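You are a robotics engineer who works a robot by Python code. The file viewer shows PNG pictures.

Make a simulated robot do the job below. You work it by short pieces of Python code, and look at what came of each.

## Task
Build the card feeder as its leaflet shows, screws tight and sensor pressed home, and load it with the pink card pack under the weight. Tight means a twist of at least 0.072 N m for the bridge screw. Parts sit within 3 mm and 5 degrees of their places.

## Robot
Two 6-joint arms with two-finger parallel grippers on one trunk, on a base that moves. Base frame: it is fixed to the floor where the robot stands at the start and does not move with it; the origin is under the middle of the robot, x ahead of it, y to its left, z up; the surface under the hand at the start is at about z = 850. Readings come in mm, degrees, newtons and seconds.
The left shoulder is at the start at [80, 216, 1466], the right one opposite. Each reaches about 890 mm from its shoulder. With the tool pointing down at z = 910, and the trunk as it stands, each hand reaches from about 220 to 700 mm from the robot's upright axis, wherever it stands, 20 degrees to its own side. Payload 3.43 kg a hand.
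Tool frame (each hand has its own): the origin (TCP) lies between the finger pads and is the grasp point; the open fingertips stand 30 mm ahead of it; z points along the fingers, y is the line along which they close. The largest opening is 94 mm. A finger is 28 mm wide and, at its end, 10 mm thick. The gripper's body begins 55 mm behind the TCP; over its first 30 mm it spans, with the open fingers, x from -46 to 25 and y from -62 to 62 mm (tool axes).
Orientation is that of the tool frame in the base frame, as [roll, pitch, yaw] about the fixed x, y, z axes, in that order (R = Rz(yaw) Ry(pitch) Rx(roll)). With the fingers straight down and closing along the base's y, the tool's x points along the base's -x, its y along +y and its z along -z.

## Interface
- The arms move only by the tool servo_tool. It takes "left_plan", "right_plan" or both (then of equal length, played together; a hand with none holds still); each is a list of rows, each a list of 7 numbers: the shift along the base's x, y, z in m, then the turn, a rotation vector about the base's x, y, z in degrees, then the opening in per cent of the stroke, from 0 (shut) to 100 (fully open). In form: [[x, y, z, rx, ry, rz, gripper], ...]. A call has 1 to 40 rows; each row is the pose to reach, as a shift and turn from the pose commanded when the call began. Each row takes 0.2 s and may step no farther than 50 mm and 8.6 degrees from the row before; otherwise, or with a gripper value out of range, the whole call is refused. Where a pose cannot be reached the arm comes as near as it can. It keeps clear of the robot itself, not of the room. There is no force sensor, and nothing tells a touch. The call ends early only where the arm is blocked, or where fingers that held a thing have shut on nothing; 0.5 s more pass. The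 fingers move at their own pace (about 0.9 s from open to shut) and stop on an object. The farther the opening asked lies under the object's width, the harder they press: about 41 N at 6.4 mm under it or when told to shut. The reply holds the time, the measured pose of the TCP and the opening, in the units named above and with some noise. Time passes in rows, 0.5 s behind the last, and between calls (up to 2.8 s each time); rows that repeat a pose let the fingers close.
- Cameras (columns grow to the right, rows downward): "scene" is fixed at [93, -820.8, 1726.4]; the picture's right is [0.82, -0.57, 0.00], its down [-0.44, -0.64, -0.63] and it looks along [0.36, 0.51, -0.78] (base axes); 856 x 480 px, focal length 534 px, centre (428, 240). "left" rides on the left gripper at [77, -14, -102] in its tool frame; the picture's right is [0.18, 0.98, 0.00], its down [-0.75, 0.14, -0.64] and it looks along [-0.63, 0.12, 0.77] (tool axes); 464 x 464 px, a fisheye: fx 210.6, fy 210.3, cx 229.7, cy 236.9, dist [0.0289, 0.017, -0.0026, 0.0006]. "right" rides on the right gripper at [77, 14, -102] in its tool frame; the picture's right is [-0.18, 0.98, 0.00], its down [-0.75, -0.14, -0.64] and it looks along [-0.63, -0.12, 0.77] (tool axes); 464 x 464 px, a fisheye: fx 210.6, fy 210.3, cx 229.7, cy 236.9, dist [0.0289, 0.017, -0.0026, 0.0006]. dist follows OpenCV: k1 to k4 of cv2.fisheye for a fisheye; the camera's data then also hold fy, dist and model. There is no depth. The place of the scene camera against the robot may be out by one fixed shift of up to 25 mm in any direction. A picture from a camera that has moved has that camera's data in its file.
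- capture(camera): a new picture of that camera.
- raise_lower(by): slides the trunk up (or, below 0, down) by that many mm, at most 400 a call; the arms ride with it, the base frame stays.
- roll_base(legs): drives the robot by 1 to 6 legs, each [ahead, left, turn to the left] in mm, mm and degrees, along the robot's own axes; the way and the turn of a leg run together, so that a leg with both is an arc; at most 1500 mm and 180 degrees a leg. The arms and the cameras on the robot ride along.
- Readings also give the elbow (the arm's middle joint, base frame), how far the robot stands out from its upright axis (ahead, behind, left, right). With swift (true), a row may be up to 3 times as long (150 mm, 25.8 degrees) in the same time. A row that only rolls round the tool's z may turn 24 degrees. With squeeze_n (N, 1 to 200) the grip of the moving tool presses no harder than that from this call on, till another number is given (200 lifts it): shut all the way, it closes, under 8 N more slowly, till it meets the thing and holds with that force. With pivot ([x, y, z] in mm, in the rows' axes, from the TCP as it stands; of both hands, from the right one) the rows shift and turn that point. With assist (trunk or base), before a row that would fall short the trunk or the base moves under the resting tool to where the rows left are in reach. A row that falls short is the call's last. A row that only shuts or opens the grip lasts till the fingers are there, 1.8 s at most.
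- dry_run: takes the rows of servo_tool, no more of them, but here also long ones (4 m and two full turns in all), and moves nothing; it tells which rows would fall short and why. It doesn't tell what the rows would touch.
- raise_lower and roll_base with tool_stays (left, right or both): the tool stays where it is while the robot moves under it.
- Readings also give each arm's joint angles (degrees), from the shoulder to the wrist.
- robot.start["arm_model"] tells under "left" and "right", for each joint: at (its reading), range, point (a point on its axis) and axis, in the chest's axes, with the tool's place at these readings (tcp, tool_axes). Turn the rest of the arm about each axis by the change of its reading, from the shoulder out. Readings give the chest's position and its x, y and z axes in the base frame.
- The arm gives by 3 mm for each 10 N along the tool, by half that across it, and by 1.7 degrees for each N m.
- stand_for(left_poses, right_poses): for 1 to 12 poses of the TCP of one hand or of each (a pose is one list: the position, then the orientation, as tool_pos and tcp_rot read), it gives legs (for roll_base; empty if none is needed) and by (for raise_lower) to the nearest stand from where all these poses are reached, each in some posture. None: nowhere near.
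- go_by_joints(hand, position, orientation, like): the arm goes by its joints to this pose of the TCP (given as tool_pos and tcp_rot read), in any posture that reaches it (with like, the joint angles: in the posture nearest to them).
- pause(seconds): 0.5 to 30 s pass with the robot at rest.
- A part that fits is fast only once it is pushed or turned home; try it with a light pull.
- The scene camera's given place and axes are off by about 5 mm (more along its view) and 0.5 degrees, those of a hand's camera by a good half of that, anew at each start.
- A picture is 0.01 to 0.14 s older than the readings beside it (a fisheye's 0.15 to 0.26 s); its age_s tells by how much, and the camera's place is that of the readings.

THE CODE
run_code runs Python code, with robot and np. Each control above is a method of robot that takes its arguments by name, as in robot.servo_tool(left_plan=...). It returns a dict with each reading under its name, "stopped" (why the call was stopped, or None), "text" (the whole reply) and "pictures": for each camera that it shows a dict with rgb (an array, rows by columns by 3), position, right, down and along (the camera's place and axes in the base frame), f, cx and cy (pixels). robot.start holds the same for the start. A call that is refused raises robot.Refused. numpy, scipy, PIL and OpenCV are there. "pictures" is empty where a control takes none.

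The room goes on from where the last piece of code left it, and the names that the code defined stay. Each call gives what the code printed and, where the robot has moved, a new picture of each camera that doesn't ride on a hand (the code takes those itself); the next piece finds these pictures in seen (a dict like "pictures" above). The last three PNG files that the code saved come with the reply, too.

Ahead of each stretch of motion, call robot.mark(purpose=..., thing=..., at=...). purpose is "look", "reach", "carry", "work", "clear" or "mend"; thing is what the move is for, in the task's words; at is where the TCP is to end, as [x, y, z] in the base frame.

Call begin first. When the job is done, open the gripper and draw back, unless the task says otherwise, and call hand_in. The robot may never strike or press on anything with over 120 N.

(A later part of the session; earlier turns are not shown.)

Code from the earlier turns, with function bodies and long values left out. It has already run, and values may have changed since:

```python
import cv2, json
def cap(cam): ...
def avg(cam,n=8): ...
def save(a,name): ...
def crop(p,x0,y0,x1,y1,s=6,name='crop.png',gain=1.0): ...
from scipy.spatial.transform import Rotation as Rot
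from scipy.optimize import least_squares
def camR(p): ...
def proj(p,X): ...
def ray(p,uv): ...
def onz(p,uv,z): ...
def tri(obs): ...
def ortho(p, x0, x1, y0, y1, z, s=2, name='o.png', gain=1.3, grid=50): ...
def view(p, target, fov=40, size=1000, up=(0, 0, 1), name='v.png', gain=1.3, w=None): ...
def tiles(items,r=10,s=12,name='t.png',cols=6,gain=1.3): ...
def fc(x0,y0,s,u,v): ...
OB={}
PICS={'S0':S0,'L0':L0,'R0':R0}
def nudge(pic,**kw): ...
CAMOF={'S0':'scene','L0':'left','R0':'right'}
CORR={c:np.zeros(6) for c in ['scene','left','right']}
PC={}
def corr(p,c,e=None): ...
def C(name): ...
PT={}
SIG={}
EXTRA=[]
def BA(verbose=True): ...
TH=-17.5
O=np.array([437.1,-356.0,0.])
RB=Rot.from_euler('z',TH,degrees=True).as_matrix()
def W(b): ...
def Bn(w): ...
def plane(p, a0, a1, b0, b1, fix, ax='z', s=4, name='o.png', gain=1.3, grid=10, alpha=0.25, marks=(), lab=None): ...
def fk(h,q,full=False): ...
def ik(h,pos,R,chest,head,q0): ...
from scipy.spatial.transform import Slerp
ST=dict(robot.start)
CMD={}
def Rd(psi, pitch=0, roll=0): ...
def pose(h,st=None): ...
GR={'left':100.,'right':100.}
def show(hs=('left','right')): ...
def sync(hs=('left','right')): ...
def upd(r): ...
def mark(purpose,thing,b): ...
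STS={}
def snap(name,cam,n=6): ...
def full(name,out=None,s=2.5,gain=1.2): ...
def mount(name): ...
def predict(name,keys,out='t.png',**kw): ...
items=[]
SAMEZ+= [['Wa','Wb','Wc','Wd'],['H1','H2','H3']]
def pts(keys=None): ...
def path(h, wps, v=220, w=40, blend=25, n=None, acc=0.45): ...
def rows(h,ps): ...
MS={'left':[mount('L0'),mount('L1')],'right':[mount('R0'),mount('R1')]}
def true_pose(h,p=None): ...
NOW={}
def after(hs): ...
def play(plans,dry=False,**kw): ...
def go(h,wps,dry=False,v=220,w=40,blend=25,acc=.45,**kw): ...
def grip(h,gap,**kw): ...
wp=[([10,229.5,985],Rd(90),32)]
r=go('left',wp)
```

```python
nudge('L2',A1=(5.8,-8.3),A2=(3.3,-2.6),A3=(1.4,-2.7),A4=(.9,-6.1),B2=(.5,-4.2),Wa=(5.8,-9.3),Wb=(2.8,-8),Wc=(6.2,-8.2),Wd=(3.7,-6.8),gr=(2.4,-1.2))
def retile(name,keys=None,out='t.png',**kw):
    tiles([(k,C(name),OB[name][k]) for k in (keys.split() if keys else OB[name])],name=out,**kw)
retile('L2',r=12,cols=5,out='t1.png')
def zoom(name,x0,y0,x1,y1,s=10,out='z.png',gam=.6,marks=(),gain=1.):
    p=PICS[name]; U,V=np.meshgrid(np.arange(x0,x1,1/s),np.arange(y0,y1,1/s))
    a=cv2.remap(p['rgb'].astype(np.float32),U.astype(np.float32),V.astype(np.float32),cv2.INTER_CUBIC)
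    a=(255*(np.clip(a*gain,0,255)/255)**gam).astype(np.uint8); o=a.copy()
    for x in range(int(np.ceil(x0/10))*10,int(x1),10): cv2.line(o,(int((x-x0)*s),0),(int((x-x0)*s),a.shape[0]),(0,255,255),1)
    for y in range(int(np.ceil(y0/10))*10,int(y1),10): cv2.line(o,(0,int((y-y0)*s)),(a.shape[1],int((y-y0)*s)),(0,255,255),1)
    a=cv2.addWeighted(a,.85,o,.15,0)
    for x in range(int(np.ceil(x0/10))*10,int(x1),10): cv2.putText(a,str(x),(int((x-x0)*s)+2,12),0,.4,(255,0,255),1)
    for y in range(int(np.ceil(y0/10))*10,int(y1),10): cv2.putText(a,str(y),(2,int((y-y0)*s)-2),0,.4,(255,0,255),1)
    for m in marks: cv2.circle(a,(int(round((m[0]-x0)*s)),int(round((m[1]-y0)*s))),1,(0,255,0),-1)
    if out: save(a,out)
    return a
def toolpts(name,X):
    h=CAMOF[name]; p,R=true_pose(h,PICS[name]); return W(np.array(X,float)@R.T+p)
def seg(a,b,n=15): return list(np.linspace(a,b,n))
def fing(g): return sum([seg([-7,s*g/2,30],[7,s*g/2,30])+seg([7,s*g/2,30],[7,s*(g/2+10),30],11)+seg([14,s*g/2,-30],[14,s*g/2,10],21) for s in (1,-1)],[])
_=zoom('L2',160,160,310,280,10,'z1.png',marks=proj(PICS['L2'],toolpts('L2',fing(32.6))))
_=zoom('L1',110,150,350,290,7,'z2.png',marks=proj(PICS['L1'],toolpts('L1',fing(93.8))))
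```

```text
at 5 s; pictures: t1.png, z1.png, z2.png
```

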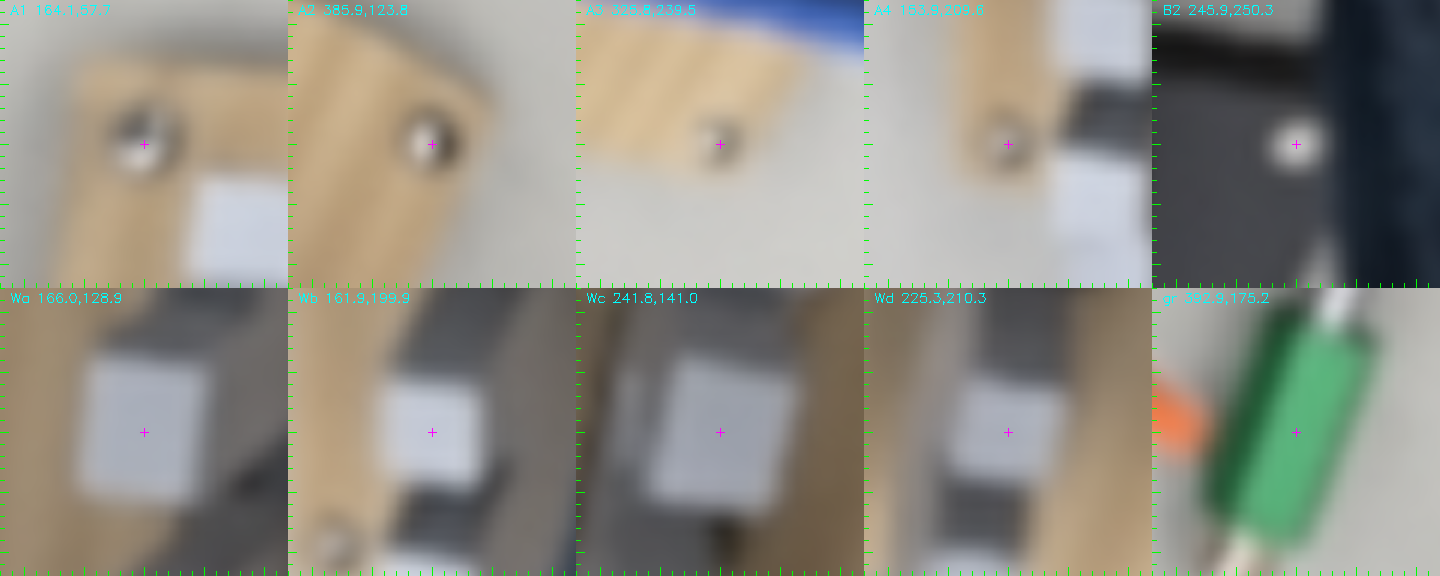

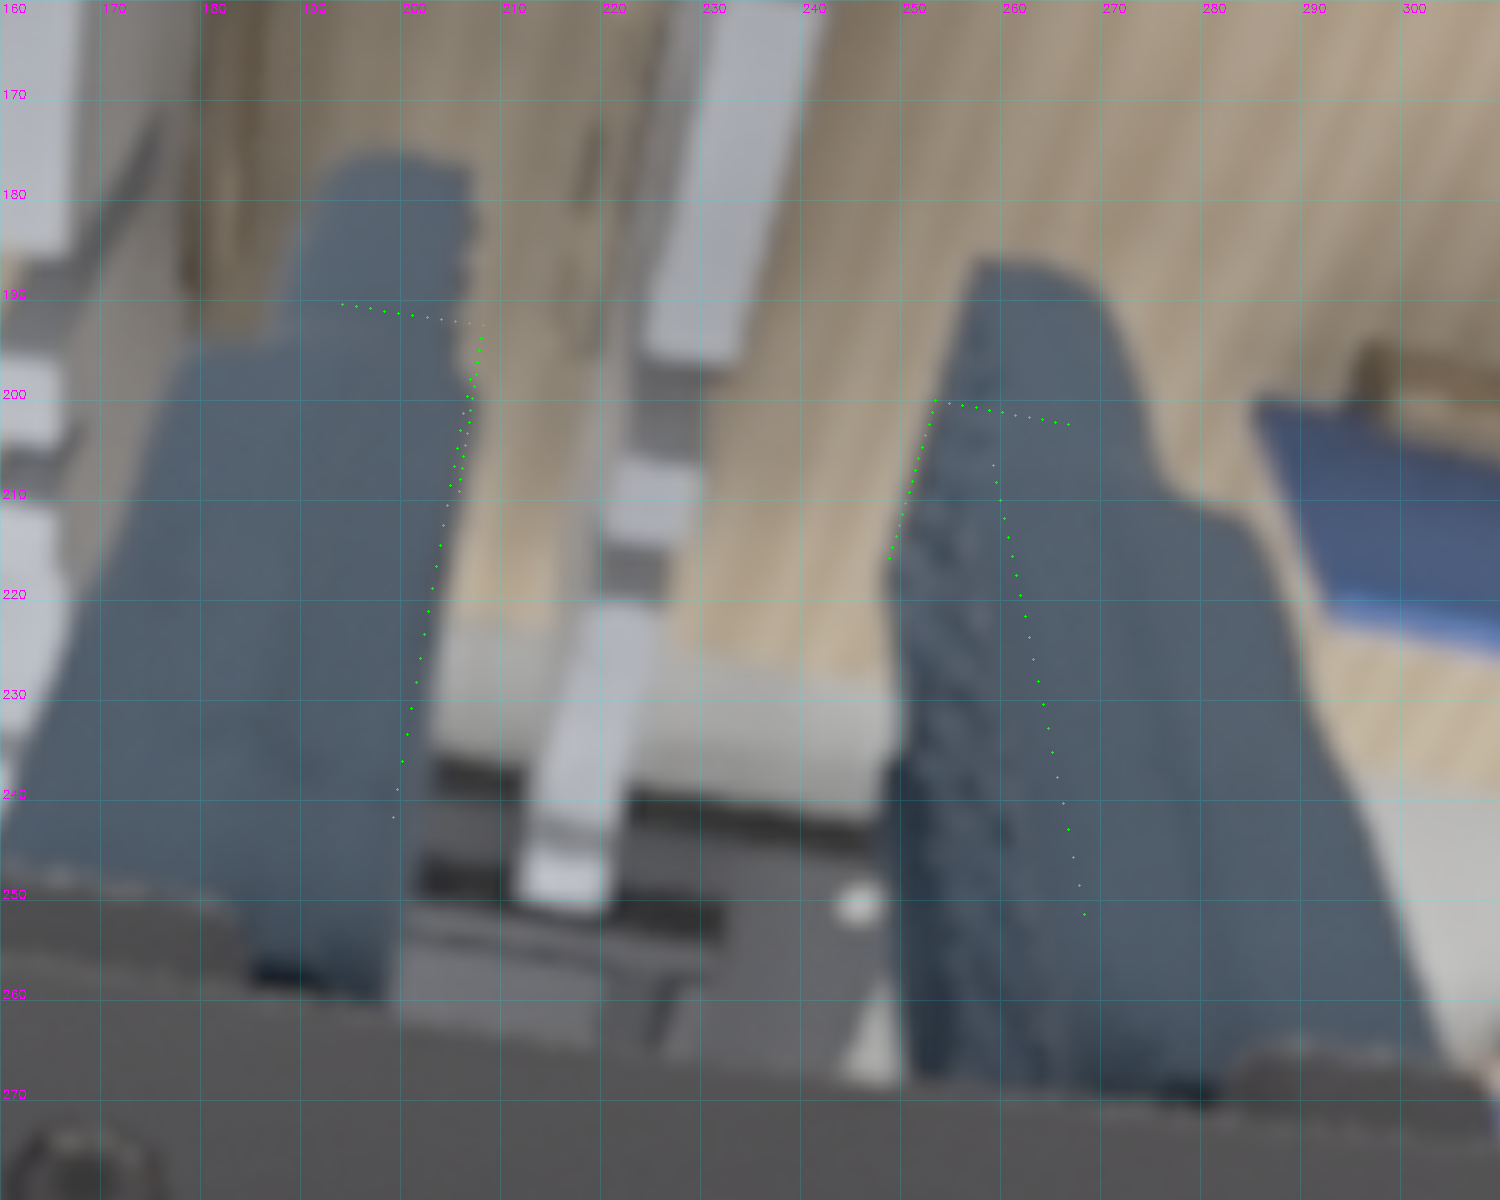

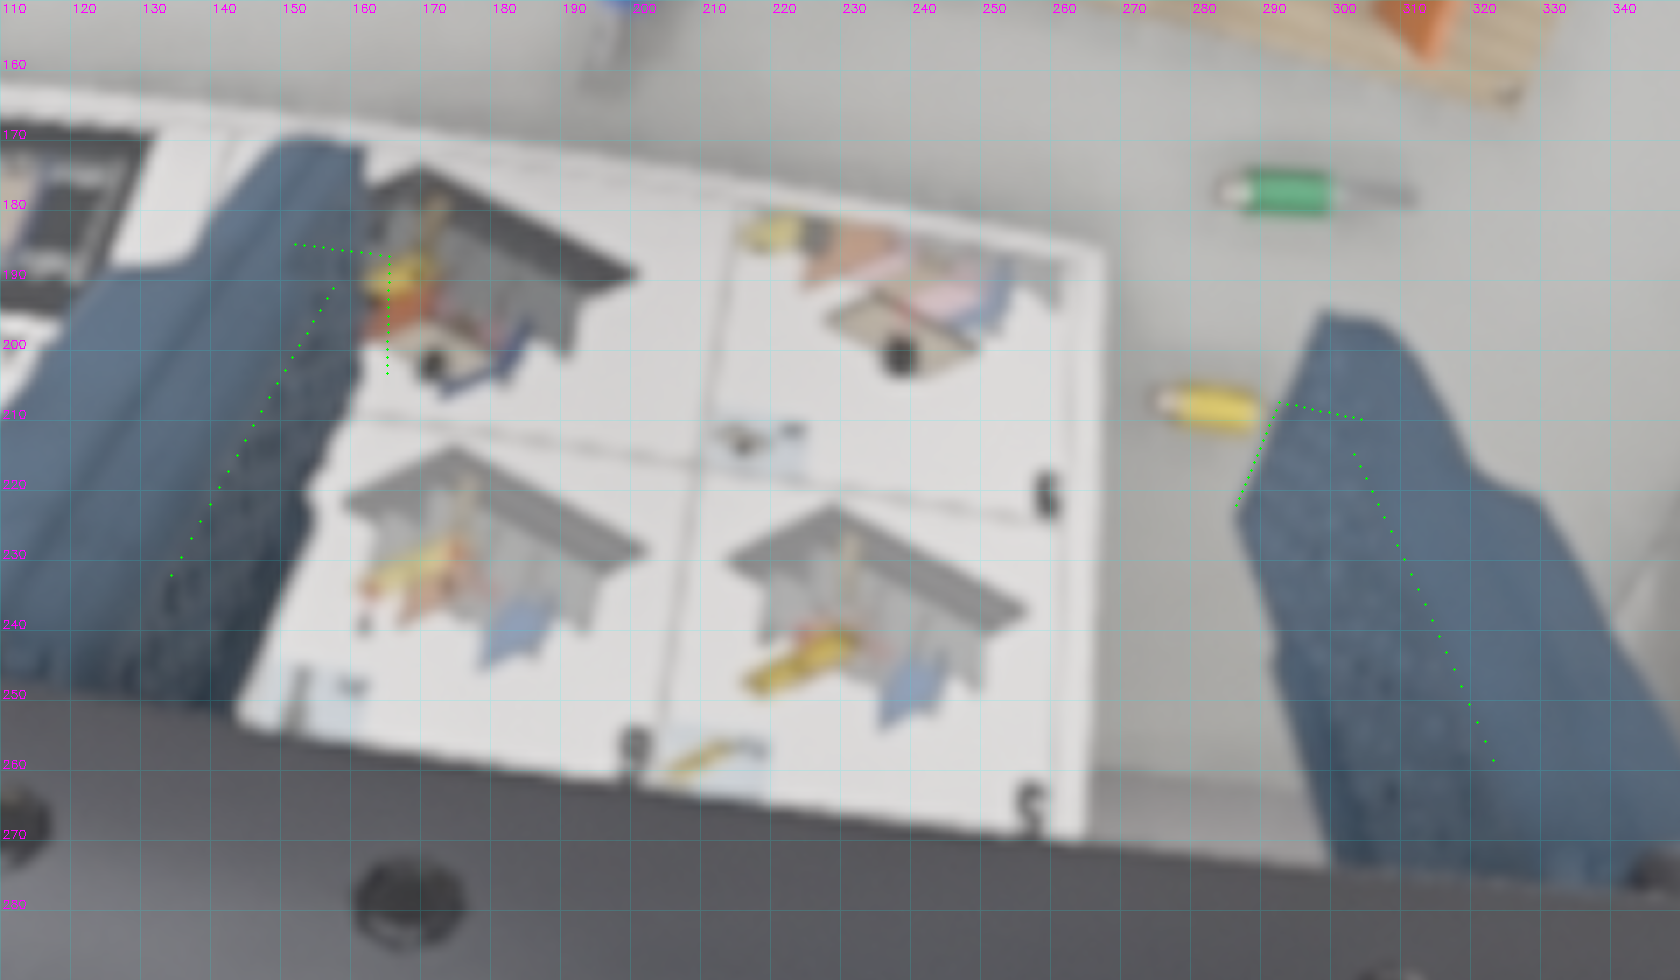

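```python
nudge('L2',A1=(.1,-.3),Wa=(-.1,-.1),Wb=(-.2,.1),Wc=(.1,.2),Wd=(-.1,-.1))
FO=[('L2',32.3,1,-1,(207.3,176.8)),('L2',32.3,1,1,(257.3,185.5)),('L2',32.3,-1,1,(248,217)),('L1',94,1,-1,(162.3,171)),('L1',94,1,1,(298.8,194.2)),('L1',94,-1,1,(286,224))]
PSIG={'L1':(2,.2),'R1':(2,.2),'L0':(1,.1),'R0':(1,.1)}
FW=np.array([14.,30.])
def BA(verbose=False):
    global FW
    names=sorted({n for o in OB.values() for n in o}); pics=[k for k in OB if CAMOF[k]!='scene']
    for n in names:
        if n not in PT:
            k=[k for k in OB if n in OB[k]][0]; PT[n]=onz(C(k),OB[k][n],860)
    cams=['scene','left','right']; z0={n:PT[n][2] for n in names}
    x0=np.concatenate([CORR[c] for c in cams]+[PC.get(k,np.zeros(6)) for k in pics]+[PT[n] for n in names]+[FW])
    tp={k:true_pose(CAMOF[k],PICS[k]) for k in {f[0] for f in FO}}
    def unpack(x):
        cc={c:x[6*i:6*i+6] for i,c in enumerate(cams)}
        pc={k:x[18+6*i:24+6*i] for i,k in enumerate(pics)}
        o=18+6*len(pics); return cc,pc,{n:x[o+3*i:o+3*i+3] for i,n in enumerate(names)}
    def fres(x,cc):
        return [proj(corr(PICS[k],cc[CAMOF[k]]),W(tp[k][1]@np.array([sx*x[-2],sy*g/2,x[-1]])+tp[k][0]))-np.array(uv) for k,g,sx,sy,uv in FO]
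    def res(x):
        cc,pc,pt=unpack(x); r=[(x[-2]-14)/1.,(x[-1]-30)/.6]
        for e,f in zip(fres(x,cc),FO): r+=list(e/np.array([.4,.5 if f[2]>0 else 1.]))
        r+=list(cc['scene']/np.array([15,15,15,.5,.5,.5]))
        for c in cams[1:]: r+=list(cc[c]/np.array([3,3,4,.3,.3,.3]))
        for k in pics: r+=list(pc[k]/np.repeat(PSIG.get(k,(.12,.04)),3))
        for k,o in OB.items():
            if not o: continue
            q=corr(PICS[k],cc[CAMOF[k]],pc.get(k))
            e=proj(q,np.array([pt[n] for n in o]))-np.array(list(o.values()))
            r+=list((e/np.array([SIG.get(n,.35) for n in o])[:,None]).ravel())
        for g in SAMEZ:
            z=np.array([pt[n][2] for n in g if n in pt]); r+=list((z-z.mean())/.1)
        for n in names: r.append((pt[n][2]-z0[n])/300)
        for f in EXTRA: r+=list(f(pt,cc))
        return np.array(r)
    s=least_squares(res,x0,loss='soft_l1',f_scale=2.,ftol=1e-5,max_nfev=25)
    cc,pc,pt=unpack(s.x); CORR.update(cc); PC.update(pc); PT.update(pt); FW=s.x[-2:]
    sd=np.sqrt(np.diag(np.linalg.inv(s.jac.T@s.jac))); sc,_,sp=unpack(sd); SD.update(sp)
    print('cost',s.cost,len(s.fun)-len(x0),'FW',FW)
    for c in cams: print(c,cc[c],sc[c])
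    if verbose:
        print('fingers',np.array(fres(s.x,cc)).ravel())
        for k in pics: print(k,pc[k],' '.join('%s(%.1f,%.1f)'%(n,*(proj(C(k),pt[n])-OB[k][n])) for n in OB[k]))
SD={}
BA(True); pts(); print(SD['P1'],SD['Wc'])
_=zoom('R1',110,150,350,290,7,'z2.png',marks=proj(C('R1'),toolpts('R1',[[a*14,b*47,30] for a in (1,-1) for b in (1,-1)])))
```

```text
cost 59.57865017374439 179 FW [13.36 29.91]
scene [  3.92  -9.02 -16.22   0.8   -0.08   0.64] [3.5  2.92 4.89 0.14 0.17 0.16]
left [ 0.56  3.52  7.73  0.17 -0.07 -0.35] [0.38 0.57 0.7  0.13 0.14 0.15]
right [-0.99 -4.19  0.42  0.05 -0.36  0.49] [2.02 1.72 1.64 0.19 0.17 0.17]
fingers [ 1.17  0.21 -0.71  0.09 -0.78  0.75  0.13 -0.52 -0.14  0.38  0.11  0.53]
L0 [-0.12 -2.12 -1.04  0.13 -0.29  0.5 ] A1(0.2,0.6) A2(-0.1,0.1) A3(0.0,-0.5) B2(-0.2,-0.3) up(-0.0,0.1) dn(-0.0,0.1) vac(0.0,-0.0) tr(-0.1,0.1) tg(-0.0,-0.0) tb(0.0,-0.1) bl(-0.1,-0.5) rd(-0.2,-0.1) Wa(-0.2,0.1) Wb(0.1,0.0) Wc(-0.0,0.1) Wd(0.1,-0.2)
R0 [ 0.05 -0.05  0.13  0.   -0.01  0.03] C1(0.2,0.0) C4(-0.0,-0.0) B4(-0.1,0.1) P1(-0.0,0.0) A4(0.1,-0.2) A1(0.1,0.1) S1(0.1,-0.1) S2(-0.0,0.2) Wa(-0.2,-0.0) Wb(0.2,-0.1) Wc(-0.0,0.2) Wd(-0.1,-0.0)
L1 [ 0.31 -2.29 -1.04  0.15 -0.34  0.4 ] A2(-0.3,0.2) A3(-0.2,-0.2) A4(0.1,-0.0) B1(0.1,-0.0) B2(0.3,-0.2) B3(0.1,0.3) P2(0.0,-0.1) C2(0.0,0.0) C3(0.1,-0.1) rd(-0.1,0.0) bl(0.0,-0.0) gr(-0.5,0.2) up(-0.1,-0.0) dn(0.1,-0.0) vac(-0.0,0.1) tb(-0.0,0.1) tg(-0.1,-0.0) H1(0.0,0.1) H2(-0.0,0.1) H3(-0.1,-0.0) Wa(0.1,0.1) Wb(0.0,-0.1) Wc(-0.1,-0.0) Wd(-0.0,-0.2)
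R1 [-0.64 -1.4  -0.43  0.02 -0.1   0.04] C4(0.0,0.0) S1(-0.2,-0.0) P1(0.0,-0.0) B1(-0.1,-0.0) B2(-0.2,-0.2) A4(0.2,0.0) A3(-0.1,0.3)
L2 [ 0.04 -0.   -0.01 -0.01  0.06 -0.07] A1(-0.2,0.3) A2(-0.2,-0.2) A3(0.4,-0.2) A4(0.3,0.3) B2(1.0,0.3) Wa(-0.3,-0.1) Wb(0.2,0.1) Wc(-0.1,-0.1) Wd(0.2,0.1) gr(-0.2,-0.5)
A1 [-75.48 324.22 849.12]; A2 [182.45 320.32 849.14]; A3 [180.17 133.57 849.13]; A4 [-78.07 136.51 849.12]; B1 [-60.79  94.26 855.09]; B2 [ 61.41  92.75 855.08]; B3 [ 60.35 -99.52 855.09]; B4 [-62.01 -97.92 855.08]; C1 [ -80.13 -140.12  849.13]; C2 [ 107.5  -141.8   849.13]; C3 [ 106.16 -329.71  849.13]; C4 [ -81.37 -326.89  849.13]; P1 [-50.36 -68.25 917.34]; P2 [ 50.3  -69.07 917.34]; S1 [ -52.67 -294.26  866.87]; S2 [  -7.37 -295.02  866.86]; bl [198.6   65.05 849.69]; dn [136.32 644.92 892.97]; gr [231.31 263.3  849.71]; rd [175.88 -32.73 849.69]; tb [  8.63 520.33 849.09]; tg [-33.7  510.81 849.09]; tr [-75.87 571.07 849.09]; up [135.34 514.82 892.97]; vac [215.42 499.03 892.4 ]; H1 [  64.33 -154.17  866.4 ]; H2 [  64.11 -204.62  866.4 ]; H3 [  63.57 -255.2   866.39]; Wa [-47.65 263.51 917.43]; Wb [-48.43 196.95 917.42]; Wc [ 12.68 262.78 917.43]; Wd [ 11.82 196.44 917.41]; 
[1.19 1.5  1.2 ] [0.32 0.44 1.12]
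at 5 s; pictures: z2.png
```

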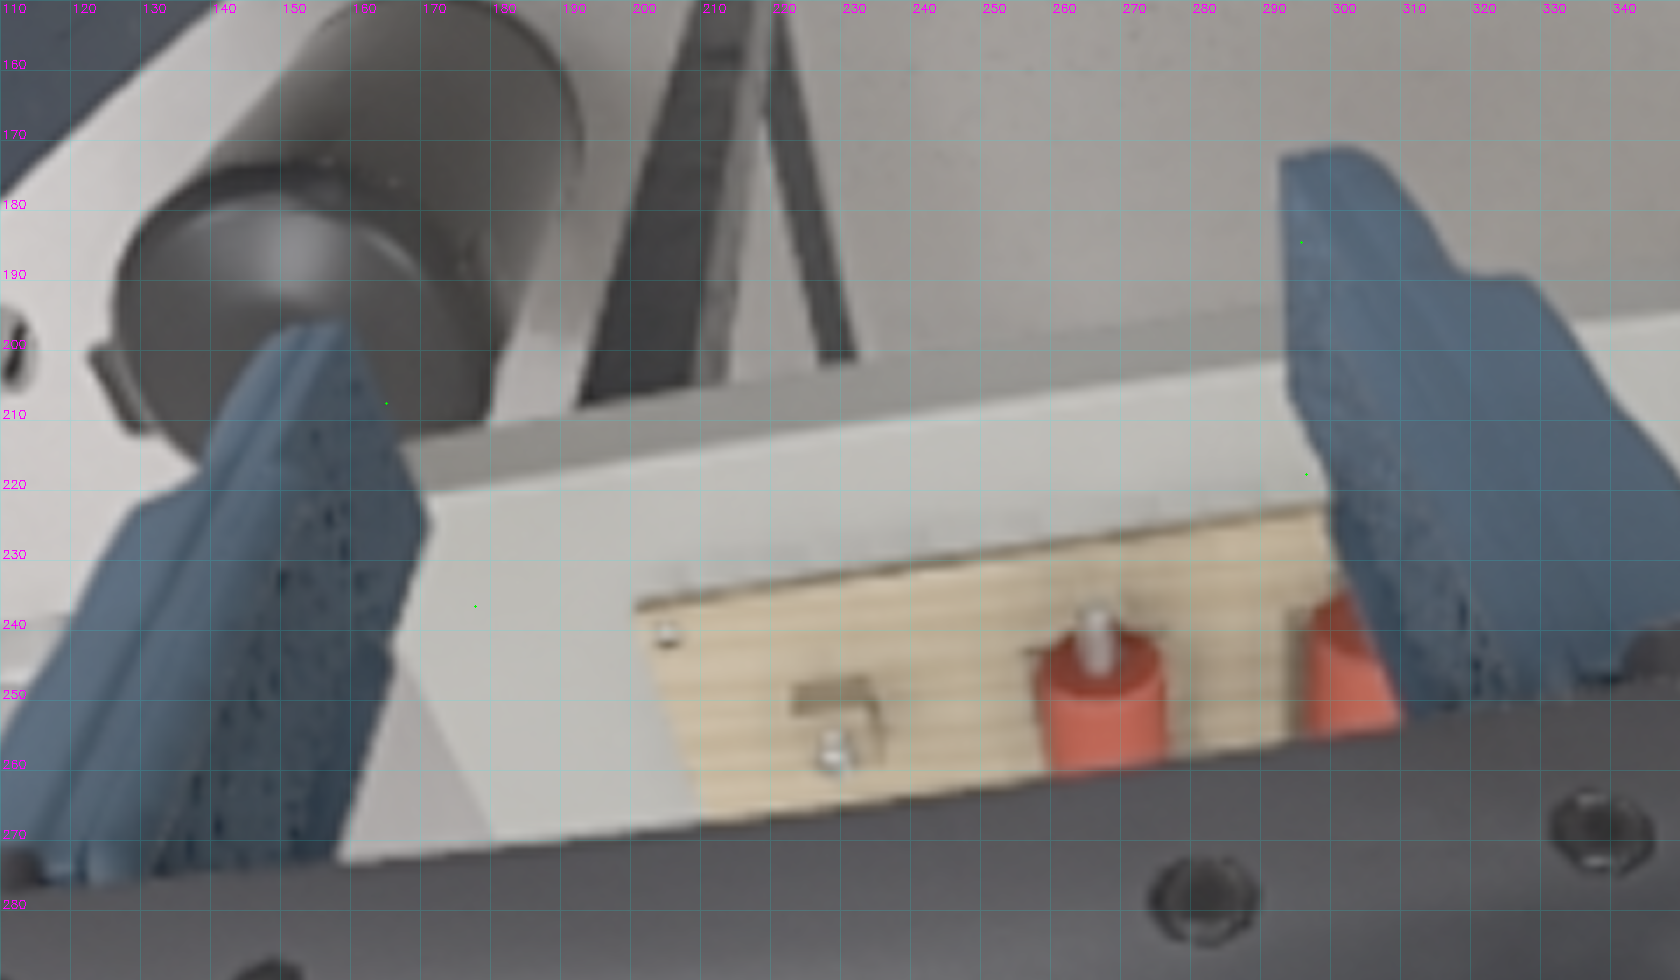

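```python
FO+=[('R1',94,1,-1,(159,195.5)),('R1',94,-1,-1,(171.5,225)),('R1',94,1,1,(292.7,172.3)),('R1',94,-1,1,(293.7,206))]
FW=np.array([0.,0.,14.,30.]); FS=np.array([1.,6,1,5]); CS=np.array([3,3,4,.5,.5,.5])
def BA(verbose=False):
    global FW
    names=sorted({n for o in OB.values() for n in o}); pics=[k for k in OB if CAMOF[k]!='scene']
    for n in names:
        if n not in PT:
            k=[k for k in OB if n in OB[k]][0]; PT[n]=onz(C(k),OB[k][n],860)
    cams=['scene','left','right']; z0={n:PT[n][2] for n in names}
    x0=np.concatenate([CORR[c] for c in cams]+[PC.get(k,np.zeros(6)) for k in pics]+[PT[n] for n in names]+[FW])
    tp={k:true_pose(CAMOF[k],PICS[k]) for k in {f[0] for f in FO}}
    def unpack(x):
        cc={c:x[6*i:6*i+6] for i,c in enumerate(cams)}
        pc={k:x[18+6*i:24+6*i] for i,k in enumerate(pics)}
        o=18+6*len(pics); return cc,pc,{n:x[o+3*i:o+3*i+3] for i,n in enumerate(names)}
    def fres(x,cc):
        return [proj(corr(PICS[k],cc[CAMOF[k]]),W(tp[k][1]@np.array([x[-3]+sx*x[-2],sy*(g/2+x[-4]),x[-1]])+tp[k][0]))-np.array(uv) for k,g,sx,sy,uv in FO]
    def res(x):
        cc,pc,pt=unpack(x); r=list((x[-4:]-[0,0,14,30])/FS)
        for e,f in zip(fres(x,cc),FO): r+=list(e/np.array([.4,.5 if f[2]>0 else 1.]))
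        r+=list(cc['scene']/np.array([15,15,15,.5,.5,.5]))
        for c in cams[1:]: r+=list(cc[c]/CS)
        for k in pics: r+=list(pc[k]/np.repeat(PSIG.get(k,(.12,.04)),3))
        for k,o in OB.items():
            if not o: continue
            q=corr(PICS[k],cc[CAMOF[k]],pc.get(k))
            e=proj(q,np.array([pt[n] for n in o]))-np.array(list(o.values()))
            r+=list((e/np.array([SIG.get(n,.35) for n in o])[:,None]).ravel())
        for g in SAMEZ:
            z=np.array([pt[n][2] for n in g if n in pt]); r+=list((z-z.mean())/.1)
        for n in names: r.append((pt[n][2]-z0[n])/300)
        for f in EXTRA: r+=list(f(pt,cc))
        return np.array(r)
    s=least_squares(res,x0,loss='soft_l1',f_scale=2.,ftol=1e-5,max_nfev=25)
    cc,pc,pt=unpack(s.x); CORR.update(cc); PC.update(pc); PT.update(pt); FW=s.x[-4:]
    sd=np.sqrt(np.diag(np.linalg.inv(s.jac.T@s.jac))); sc,_,sp=unpack(sd); SD.update(sp)
    print('cost',s.cost,len(s.fun)-len(x0),'FW',FW,sd[-4:])
    for c in cams: print(c,cc[c],sc[c],'' if c=='scene' else MS[c][0][1]@cc[c][:3])
    if verbose:
        print('fingers',np.array(fres(s.x,cc)).ravel())
        for k in pics: print(k,pc[k],' '.join('%s(%.1f,%.1f)'%(n,*(proj(C(k),pt[n])-OB[k][n])) for n in OB[k]))
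BA(True); pts(); print(SD['P1'],SD['Wc'])
```

```text
cost 54.86707109498318 187 FW [ 0.89  2.03 13.44 30.67] [0.27 0.84 0.23 2.44]
scene [  7.46 -11.16 -11.9    0.89  -0.29   0.34] [3.11 3.09 3.49 0.14 0.15 0.14] 
left [ 0.7   2.    4.72  0.06  0.14 -0.65] [0.39 1.61 1.93 0.13 0.13 0.14] [-4.35  1.53  2.34]
right [ 0.8   1.22  1.45  0.09 -0.14  0.2 ] [0.46 1.62 1.92 0.21 0.15 0.13] [-1.98  0.45  0.33]
fingers [ 0.14 -0.37  0.03  0.12 -0.24  0.37 -0.13 -1.24 -0.23  0.51 -0.06  0.26  0.06  0.54 -0.11 -0.05 -0.    0.04  0.04 -0.59]
L0 [ 1.57 -0.43  0.58  0.02 -0.18  0.62] A1(0.2,0.5) A2(0.0,0.0) A3(-0.0,-0.4) B2(-0.3,-0.3) up(0.0,0.1) dn(-0.1,0.0) vac(0.0,-0.1) tr(-0.1,0.1) tg(-0.1,0.0) tb(0.0,-0.0) bl(-0.2,-0.4) rd(-0.3,-0.1) Wa(-0.1,0.1) Wb(0.1,0.0) Wc(0.1,0.2) Wd(0.1,-0.1)
R0 [ 0.17 -1.64 -0.07  0.05  0.01  0.03] C1(0.2,0.0) C4(-0.0,-0.0) B4(-0.1,0.0) P1(-0.1,-0.0) A4(0.1,-0.1) A1(0.1,0.2) S1(0.0,-0.2) S2(-0.0,0.1) Wa(-0.2,-0.1) Wb(0.2,-0.2) Wc(0.0,0.2) Wd(-0.0,-0.0)
L1 [ 3.35  0.13  1.25  0.12 -0.3   0.47] A2(-0.3,0.0) A3(-0.1,-0.2) A4(0.1,-0.1) B1(0.1,-0.0) B2(0.3,-0.2) B3(0.1,0.3) P2(-0.0,-0.1) C2(0.0,0.0) C3(0.0,-0.1) rd(0.1,-0.0) bl(0.1,-0.1) gr(-0.5,0.1) up(-0.2,-0.0) dn(0.1,-0.0) vac(-0.0,0.1) tb(-0.0,0.1) tg(-0.1,-0.0) H1(0.1,0.1) H2(-0.0,0.1) H3(-0.1,-0.0) Wa(0.2,0.2) Wb(0.1,-0.0) Wc(-0.1,0.0) Wd(-0.0,-0.1)
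R1 [ 0.28 -2.84 -0.46  0.03 -0.06  0.03] C4(0.0,0.0) S1(-0.1,-0.0) P1(0.1,-0.1) B1(-0.1,-0.0) B2(-0.1,-0.2) A4(0.1,0.0) A3(-0.1,0.4)
L2 [ 0.02  0.04  0.   -0.02  0.07 -0.08] A1(-0.2,0.3) A2(-0.0,-0.2) A3(0.4,-0.3) A4(0.4,0.2) B2(1.0,0.1) Wa(-0.3,-0.0) Wb(0.2,0.2) Wc(-0.2,-0.0) Wd(0.2,0.1) gr(-0.1,-0.6)
A1 [-75.84 326.25 851.3 ]; A2 [181.39 324.03 851.31]; A3 [180.26 137.76 851.31]; A4 [-77.26 139.04 851.3 ]; B1 [-59.72  97.07 857.25]; B2 [ 62.07  96.32 857.24]; B3 [ 62.13 -95.38 857.25]; B4 [-59.76 -94.67 857.24]; C1 [ -77.55 -136.87  851.31]; C2 [ 109.38 -137.24  851.31]; C3 [ 109.1  -324.46  851.31]; C4 [ -77.48 -323.26  851.31]; P1 [-48.32 -65.07 919.39]; P2 [ 51.83 -65.17 919.38]; S1 [ -49.33 -290.34  869.28]; S2 [  -4.23 -290.73  869.27]; bl [199.08  69.56 851.71]; dn [133.72 648.46 895.03]; gr [230.56 267.53 851.72]; rd [176.93 -28.02 851.7 ]; tb [  6.92 522.77 851.26]; tg [-35.26 512.94 851.26]; tr [-77.75 572.92 851.26]; up [133.43 518.12 895.03]; vac [213.37 502.56 894.9 ]; H1 [  66.41 -149.83  868.43]; H2 [  66.48 -200.1   868.42]; H3 [  66.24 -250.5   868.41]; Wa [-47.76 265.94 919.29]; Wb [-48.13 199.51 919.28]; Wc [ 12.4  265.58 919.29]; Wd [ 11.95 199.37 919.27]; 
[0.88 0.74 2.47] [0.35 0.61 2.44]
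at 5 s; pictures: none, as the robot has not moved
```

```python
snap('L2b','left'); snap('R2','right')
for a,b in [('L2','L2b'),('R1','R2')]:
    print(PICS[a]['position'],PICS[b]['position'],PICS[a]['right']*100,PICS[b]['right']*100,PICS[b]['age_s'])
save(np.hstack([128+3*(PICS['L2']['rgb']-PICS['L2b']['rgb']),128+3*(PICS['R1']['rgb']-PICS['R2']['rgb'])]),'d.png')
print(robot.capture(camera='left').keys())
for h in MS: print([ (m[0],np.degrees(Rot.from_matrix(m[1]).as_rotvec())) for m in MS[h]])
```

```text
[ 525.2  -59.7 1086.5] [ 525.2  -59.7 1086.5] [ 99.26 -12.14  -0.26] [ 99.26 -12.14  -0.26] 0.258
[  95.9 -507.  1099.6] [  96.6 -505.6 1099. ] [46.86 88.34 -0.18] [47.06 88.23 -0.2 ] 0.198
dict_keys(['stopped', 'text', 'taken', 'pictures'])
[(array([  77.98,  -14.06, -101.32]), array([-33.16, -27.66,  75.79])), (array([  77.93,  -14.59, -100.79]), array([-33.27, -27.6 ,  75.87])), (array([  77.64,  -14.16, -100.81]), array([-33.28, -27.66,  75.89]))]
[(array([  78.32,   15.25, -101.29]), array([-28.96, -34.79,  96.13])), (array([  77.18,   15.58, -101.63]), array([-29.02, -34.99,  96.06])), (array([  76.15,   15.36, -100.29]), array([-28.94, -34.86,  96.24]))]
at 5 s; pictures: d.png
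```

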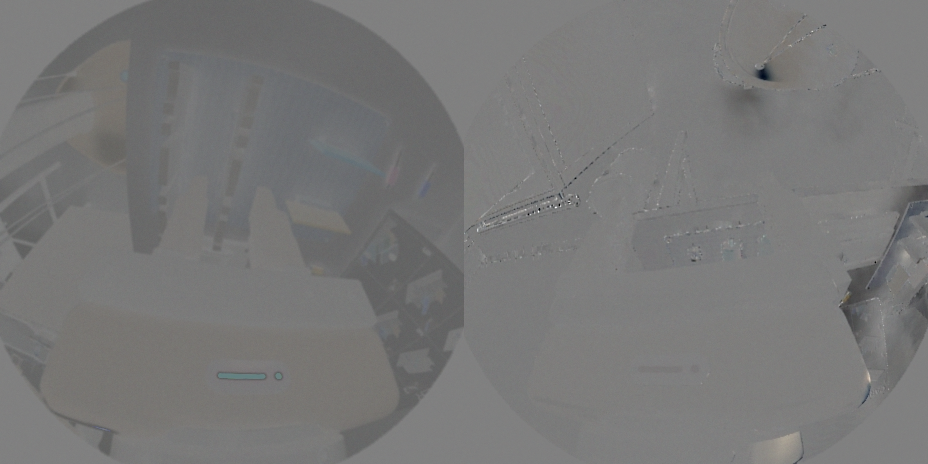

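```python
for n in ['L0','L1','L2','R0','R1']:
    s=n
    for a,b,z in [('Wa','Wb',921),('Wc','Wd',921),('Wa','Wc',921),('A1','A4',853),('A2','A3',853),('A1','A2',853),('A4','A3',853)]:
        if a in OB[n] and b in OB[n]:
            d=Bn(onz(PICS[n],OB[n][a],z))-Bn(onz(PICS[n],OB[n][b],z)); s+=' %s%s %.2f (%.1f)'%(a,b,(np.degrees(np.arctan2(d[1],d[0]))+45)%90-45,np.linalg.norm(d))
    print(s)
for k in ['position','right','down','along']: PICS['R1'][k]=PICS['R2'][k]
PICS['L1']['position']=PICS['L1']['position']+np.array([0,1.5,0])
for k in ['L0','L1','L2','R0','R1']: PSIG[k]=(.8,.3)
BA(True); pts(); print(SD['P1'],SD['Wc'])
```

```text
L0 WaWb -0.03 (66.8) WcWd -0.02 (66.2) WaWc -0.63 (60.5) A2A3 -0.11 (186.5) A1A2 -0.34 (258.8)
L1 WaWb -0.04 (66.6) WcWd -0.11 (66.8) WaWc 0.19 (60.5) A2A3 -0.23 (188.1) A4A3 -0.23 (258.6)
L2 WaWb -1.39 (66.4) WcWd -1.37 (66.4) WaWc -1.09 (60.2) A1A4 -1.34 (187.3) A2A3 -1.21 (188.0) A1A2 -1.25 (258.5) A4A3 -1.40 (259.0)
R0 WaWb 0.23 (67.3) WcWd 0.46 (65.4) WaWc -1.29 (59.6) A1A4 0.06 (186.1)
R1 A4A3 0.18 (257.2)
cost 25.192659610643837 187 FW [ 0.89  1.07 13.59 30.73] [0.26 0.98 0.23 2.47]
scene [  7.25 -11.08  -9.21   0.94  -0.2    0.24] [3.02 2.96 3.13 0.14 0.16 0.13] 
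left [ 0.8   2.55  5.01  0.06 -0.07 -0.23] [0.49 1.64 1.98 0.2  0.18 0.17] [-4.93  1.74  2.21]
right [ 0.76  1.3   1.9  -0.14 -0.05  0.12] [0.63 1.69 1.98 0.25 0.21 0.17] [-2.32  0.34  0.63]
fingers [ 0.13 -0.04 -0.    0.04 -0.07  0.63 -0.08 -0.53 -0.22  0.08  0.1   0.2   0.04  0.26 -0.04 -0.07  0.05  0.03 -0.01 -0.32]
L0 [ 0.01 -0.11  0.15  0.07 -0.07  0.14] A1(-0.1,0.2) A2(0.4,0.1) A3(0.2,-0.1) B2(-0.3,-0.2) up(-0.0,0.1) dn(0.0,0.1) vac(0.0,-0.0) tr(-0.1,0.0) tg(-0.0,-0.0) tb(0.1,-0.0) bl(-0.1,-0.4) rd(-0.1,-0.0) Wa(-0.3,0.0) Wb(-0.1,0.1) Wc(0.2,0.0) Wd(0.1,-0.1)
R0 [-0.19 -0.16  0.18  0.07 -0.07  0.08] C1(0.2,0.0) C4(-0.0,-0.0) B4(-0.1,0.1) P1(-0.1,0.0) A4(0.1,0.0) A1(0.2,0.1) S1(0.1,-0.2) S2(-0.0,0.1) Wa(-0.2,-0.1) Wb(0.1,-0.1) Wc(0.1,0.1) Wd(-0.1,-0.0)
L1 [ 0.63  0.14  0.43 -0.04 -0.07  0.03] A2(-0.1,-0.1) A3(-0.0,-0.0) A4(-0.1,-0.1) B1(0.0,-0.1) B2(0.3,-0.1) B3(0.1,0.2) P2(0.0,-0.1) C2(0.1,0.0) C3(0.0,-0.1) rd(0.0,-0.0) bl(0.1,-0.1) gr(-0.2,0.2) up(-0.2,-0.1) dn(0.1,-0.1) vac(-0.0,0.0) tb(-0.1,0.1) tg(-0.1,-0.0) H1(0.1,0.1) H2(-0.0,0.1) H3(-0.1,-0.0) Wa(0.2,0.1) Wb(0.0,-0.0) Wc(-0.0,0.0) Wd(-0.0,-0.0)
R1 [-0.01 -0.42 -0.21  0.11 -0.05  0.04] C4(0.0,0.1) S1(-0.2,-0.0) P1(0.1,-0.1) B1(-0.0,-0.0) B2(-0.1,-0.2) A4(0.1,0.1) A3(-0.1,0.3)
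L2 [ 0.03  1.06 -0.19 -0.26  0.62 -0.74] A1(-0.1,0.0) A2(0.1,0.3) A3(-0.1,-0.2) A4(0.1,-0.0) B2(0.4,0.0) Wa(-0.2,-0.1) Wb(0.1,0.0) Wc(-0.0,0.0) Wd(0.1,0.1) gr(-0.1,-0.3)
A1 [-74.39 323.76 853.68]; A2 [181.79 322.81 853.68]; A3 [181.41 136.94 853.69]; A4 [-75.22 137.55 853.68]; B1 [-57.9   95.99 859.66]; B2 [ 63.43  95.3  859.66]; B3 [ 63.44 -95.45 859.67]; B4 [-58.05 -94.92 859.66]; C1 [ -75.71 -136.89  853.69]; C2 [ 110.53 -137.11  853.69]; C3 [ 110.33 -323.52  853.69]; C4 [ -75.67 -322.08  853.69]; P1 [-46.81 -65.43 921.41]; P2 [ 53.01 -65.41 921.4 ]; S1 [ -47.54 -289.55  871.41]; S2 [  -2.58 -290.03  871.41]; bl [199.78  68.73 854.18]; dn [134.09 643.79 898.41]; gr [231.18 266.84 854.19]; rd [177.72 -28.5  854.18]; tb [  8.27 519.87 853.7 ]; tg [-33.7  510.04 853.7 ]; tr [-75.93 569.61 853.7 ]; up [133.87 514.54 898.41]; vac [213.37 499.33 898.11]; H1 [  67.7  -149.67  870.7 ]; H2 [  67.78 -199.71  870.69]; H3 [  67.57 -249.89  870.68]; Wa [-46.36 264.14 921.29]; Wb [-46.54 198.   921.28]; Wc [ 13.49 264.05 921.28]; Wd [ 13.3  198.03 921.26]; 
[1.04 0.67 2.53] [0.86 0.77 2.53]
at 5 s; pictures: none, as the robot has not moved
```

```python
FS=np.array([1.,.5,1,.3]); CS=np.array([3,3,3,.3,.3,.3])
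for k in ['L0','L1','L2','R0','R1']: PSIG[k]=(1.2,.4)
def anchor():
    global O,TH,RB
    cw={h:(W(CMD[h][0]),RB@CMD[h][1]) for h in CMD}
    d=sum(PT[a]-PT[b] for a,b in [('B1','B4'),('B2','B3'),('A1','A4'),('A2','A3'),('C1','C4'),('C2','C3'),('Wa','Wb'),('Wc','Wd')])
    e=sum(PT[a]-PT[b] for a,b in [('B2','B1'),('B3','B4'),('A2','A1'),('A3','A4'),('C2','C1'),('P2','P1'),('P2','P1')])
    TH=np.degrees(np.arctan2(e[1]-d[0],e[0]+d[1])); RB=Rot.from_euler('z',TH,degrees=True).as_matrix()
    O=np.mean([PT[k] for k in ['B1','B2','B3','B4']],0)-[0,0,861]
    for h in CMD: CMD[h]=(Bn(cw[h][0]),RB.T@cw[h][1])
    print('O',O,'TH',TH)
BA(); anchor(); pts()
OFF={h:(np.zeros(3),np.eye(3)) for h in CMD}
def vis(name,setoff=True):
    h=CAMOF[name]; p,R=true_pose(h,corr(PICS[name],PC[name])); p0,R0_=true_pose(h,PICS[name])
    print(name,'seen tcp',p,'psi %.2f'%(np.degrees(np.arctan2(R[1,0],R[0,0]))%360),'lean',np.degrees(R[:2,2]),'tip',p+30*R[:,2],'| vs reading',p-p0,np.degrees(Rot.from_matrix(R@R0_.T).as_rotvec()))
    if setoff: OFF[h]=(p-CMD[h][0],R@CMD[h][1].T)
    return p,R
def T(h,p,R,g=None): return (np.array(p,float)-OFF[h][0],OFF[h][1].T@R,g)
_=vis('L0',False);_=vis('L1',False);_=vis('L2')
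a=plane(C('L2'),-70,30,135,325,Bn(PT['Wc'])[2],s=8,name='o1.png',grid=10,gain=1.2)
a=plane(C('L1'),-75,75,-110,110,868,s=6,name=None,grid=10,gain=-.6)
b=plane(C('S1'),-75,75,-110,110,868,s=6,name=None,grid=10,gain=-.5); save(np.vstack([a,b]),'o2.png')
```

```text
cost 23.476325620450687 187 FW [ 1.    0.23 13.68 30.  ] [0.24 0.48 0.22 0.3 ]
scene [  7.79 -12.32  -9.5    0.92  -0.21   0.23] [3.1  2.71 2.95 0.14 0.17 0.14] 
left [ 0.58  3.55  4.43  0.01 -0.06 -0.16] [0.5  0.68 0.99 0.19 0.18 0.17] [-5.36  1.6   1.11]
right [ 0.87  2.5   1.45 -0.13 -0.02  0.07] [0.62 0.77 0.9  0.23 0.21 0.17] [-2.96  0.32 -0.49]
O [ 440.06 -356.73    0.06] TH -17.59596512388303
A1 [-77.71 323.04 855.03]; A2 [178.22 322.64 855.03]; A3 [178.25 136.96 855.04]; A4 [-78.14 137.03 855.03]; B1 [-60.78  95.55 861.  ]; B2 [ 60.47  95.11 861.  ]; B3 [ 60.86 -95.49 861.01]; B4 [-60.55 -95.17 861.  ]; C1 [ -78.11 -137.14  855.04]; C2 [ 108.   -137.02  855.03]; C3 [ 108.2  -323.3   855.03]; C4 [ -77.76 -322.15  855.03]; P1 [-49.37 -65.68 922.67]; P2 [ 50.4  -65.46 922.66]; S1 [ -49.63 -289.63  872.64]; S2 [  -4.7  -290.01  872.64]; bl [196.73  68.83 855.49]; dn [129.91 643.05 899.64]; gr [227.72 266.84 855.5 ]; rd [174.9  -28.36 855.49]; tb [  4.48 519.11 854.97]; tg [-37.44 509.23 854.97]; tr [-79.74 568.66 854.97]; up [129.95 514.01 899.64]; vac [209.39 498.97 899.33]; H1 [  65.23 -149.65  872.05]; H2 [  65.43 -199.66  872.04]; H3 [  65.31 -249.81  872.03]; Wa [-49.56 263.55 922.59]; Wb [-49.6  197.48 922.58]; Wc [ 10.23 263.58 922.58]; Wd [ 10.18 197.64 922.57]; 
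L0 seen tcp [  92.47  358.19 1155.42] psi 197.45 lean [-0.15 -0.09] tip [  92.39  358.15 1125.42] | vs reading [-0.22 -0.45 -0.52] [-0.1   0.13 -0.09]
L1 seen tcp [ 155.53  117.07 1155.46] psi 180.10 lean [-0.14  0.04] tip [ 155.46  117.09 1125.46] | vs reading [ 0.17  0.71 -0.4 ] [-0.11  0.03 -0.  ]
L2 seen tcp [  7.36 230.08 986.85] psi 91.00 lean [-0.07 -0.33] tip [  7.32 229.91 956.85] | vs reading [ 1.9  -0.7   1.22] [-0.2   0.01  1.04]
at 5 s; pictures: o1.png, o2.png
```

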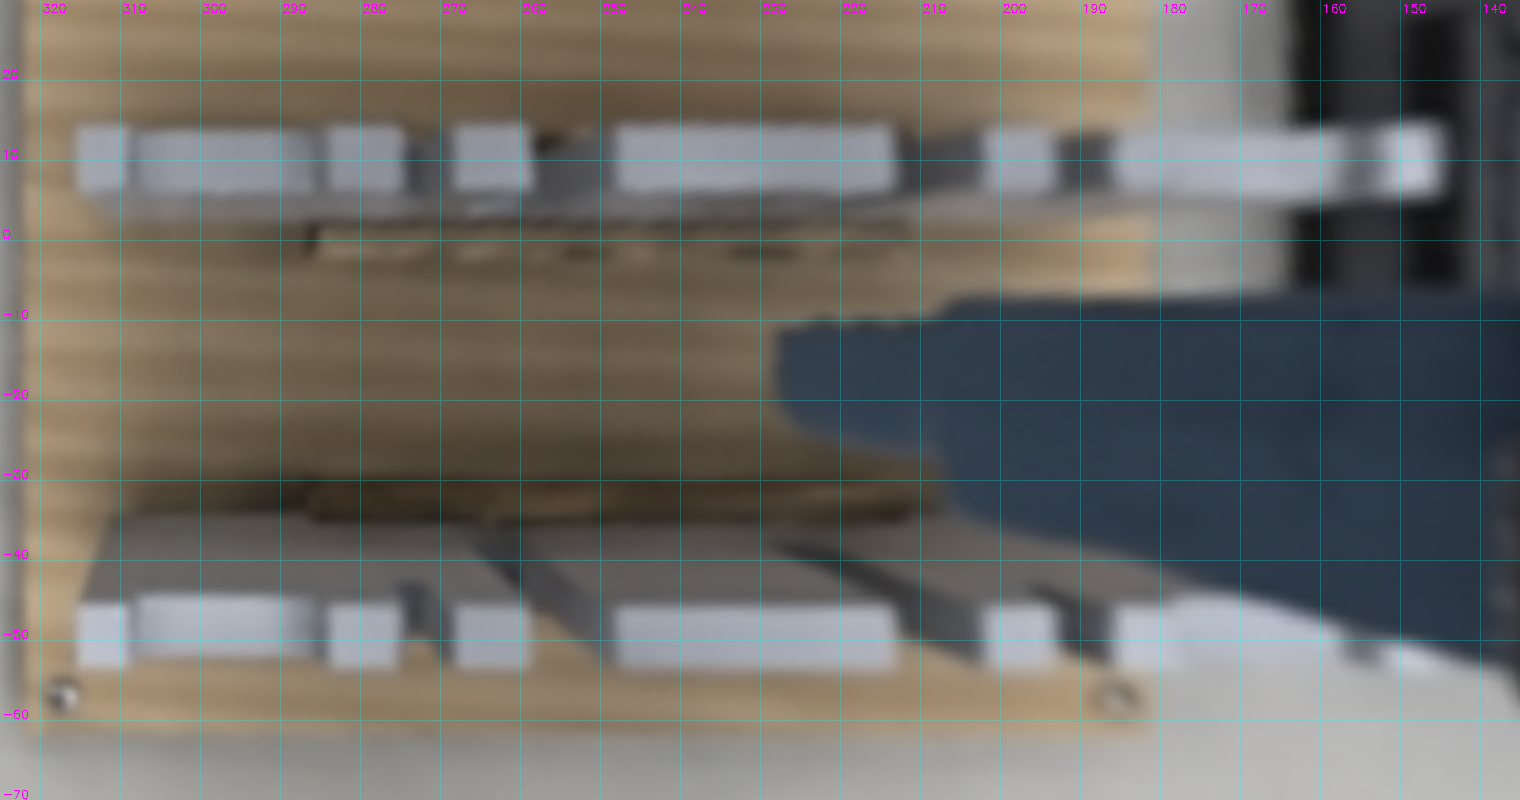

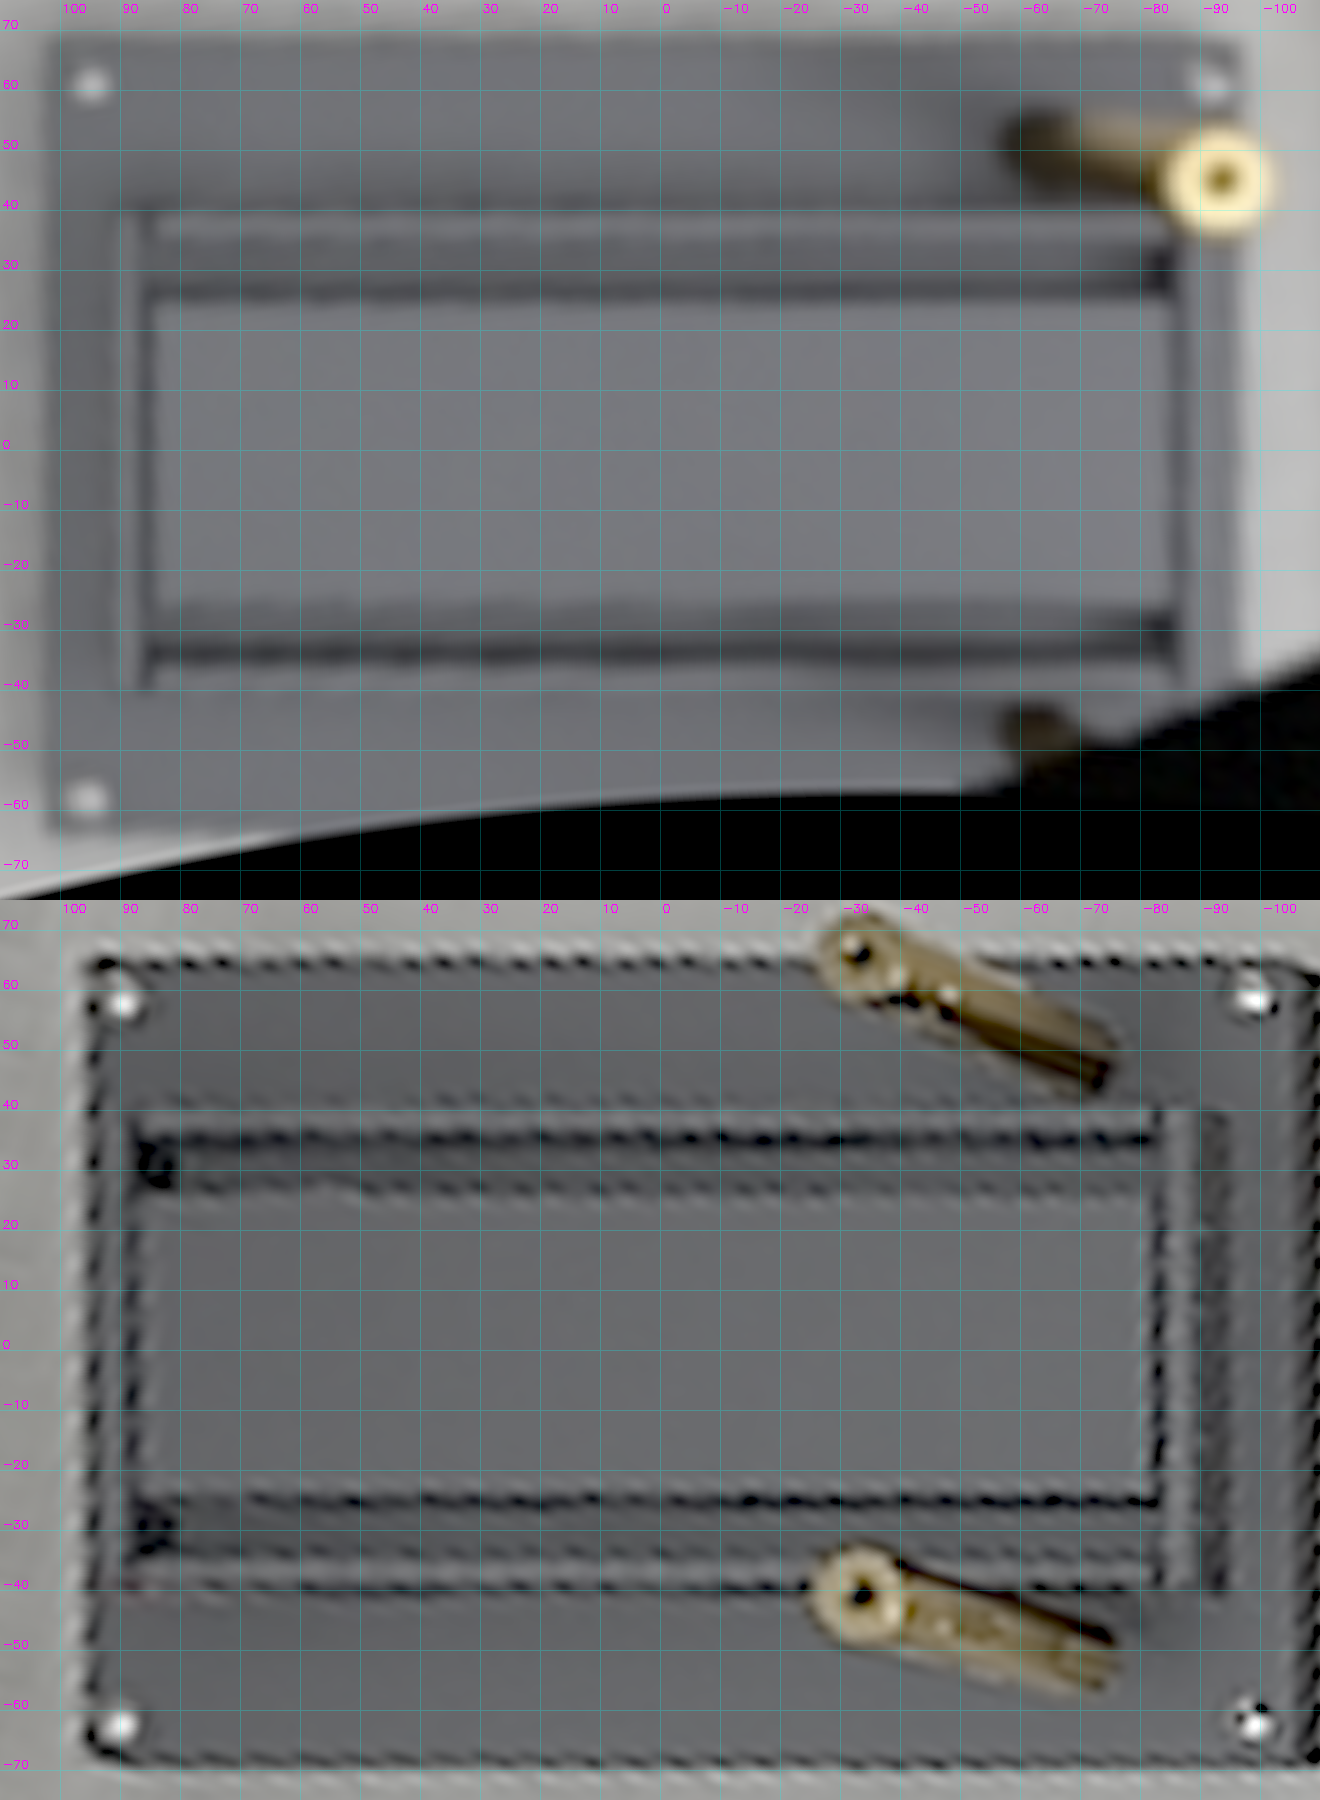

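```python
mark('reach','side wall',[10.2,230.5,926])
go('left',[T('left',[10.2,230.5,926],Rd(90))],v=120)
snap('L3','left'); PC['L3']=PC['L2'].copy(); PSIG['L3']=(1.2,.4)
predict('L3','A1 A2 A3 Wa Wb Wc'.split(),'t1.png',gain=1.2,r=15,s=10,cols=3)
full('L3')
```

```text
left cmd [  8.3  231.2  924.78] is [  8.17 231.76 924.09] err [-0.12  0.55 -0.7 ] [0.16 0.11 0.27] read [  9.31 232.11 923.94] gap 32.6 q [-19.4  12.6   0.   85.7  -0.3 -98.6 -71.5]
t 6.3 stopped None chest [29.2, -60.9, 1464.6]
at 6 s; pictures: scene, t1.png, L3.png
```

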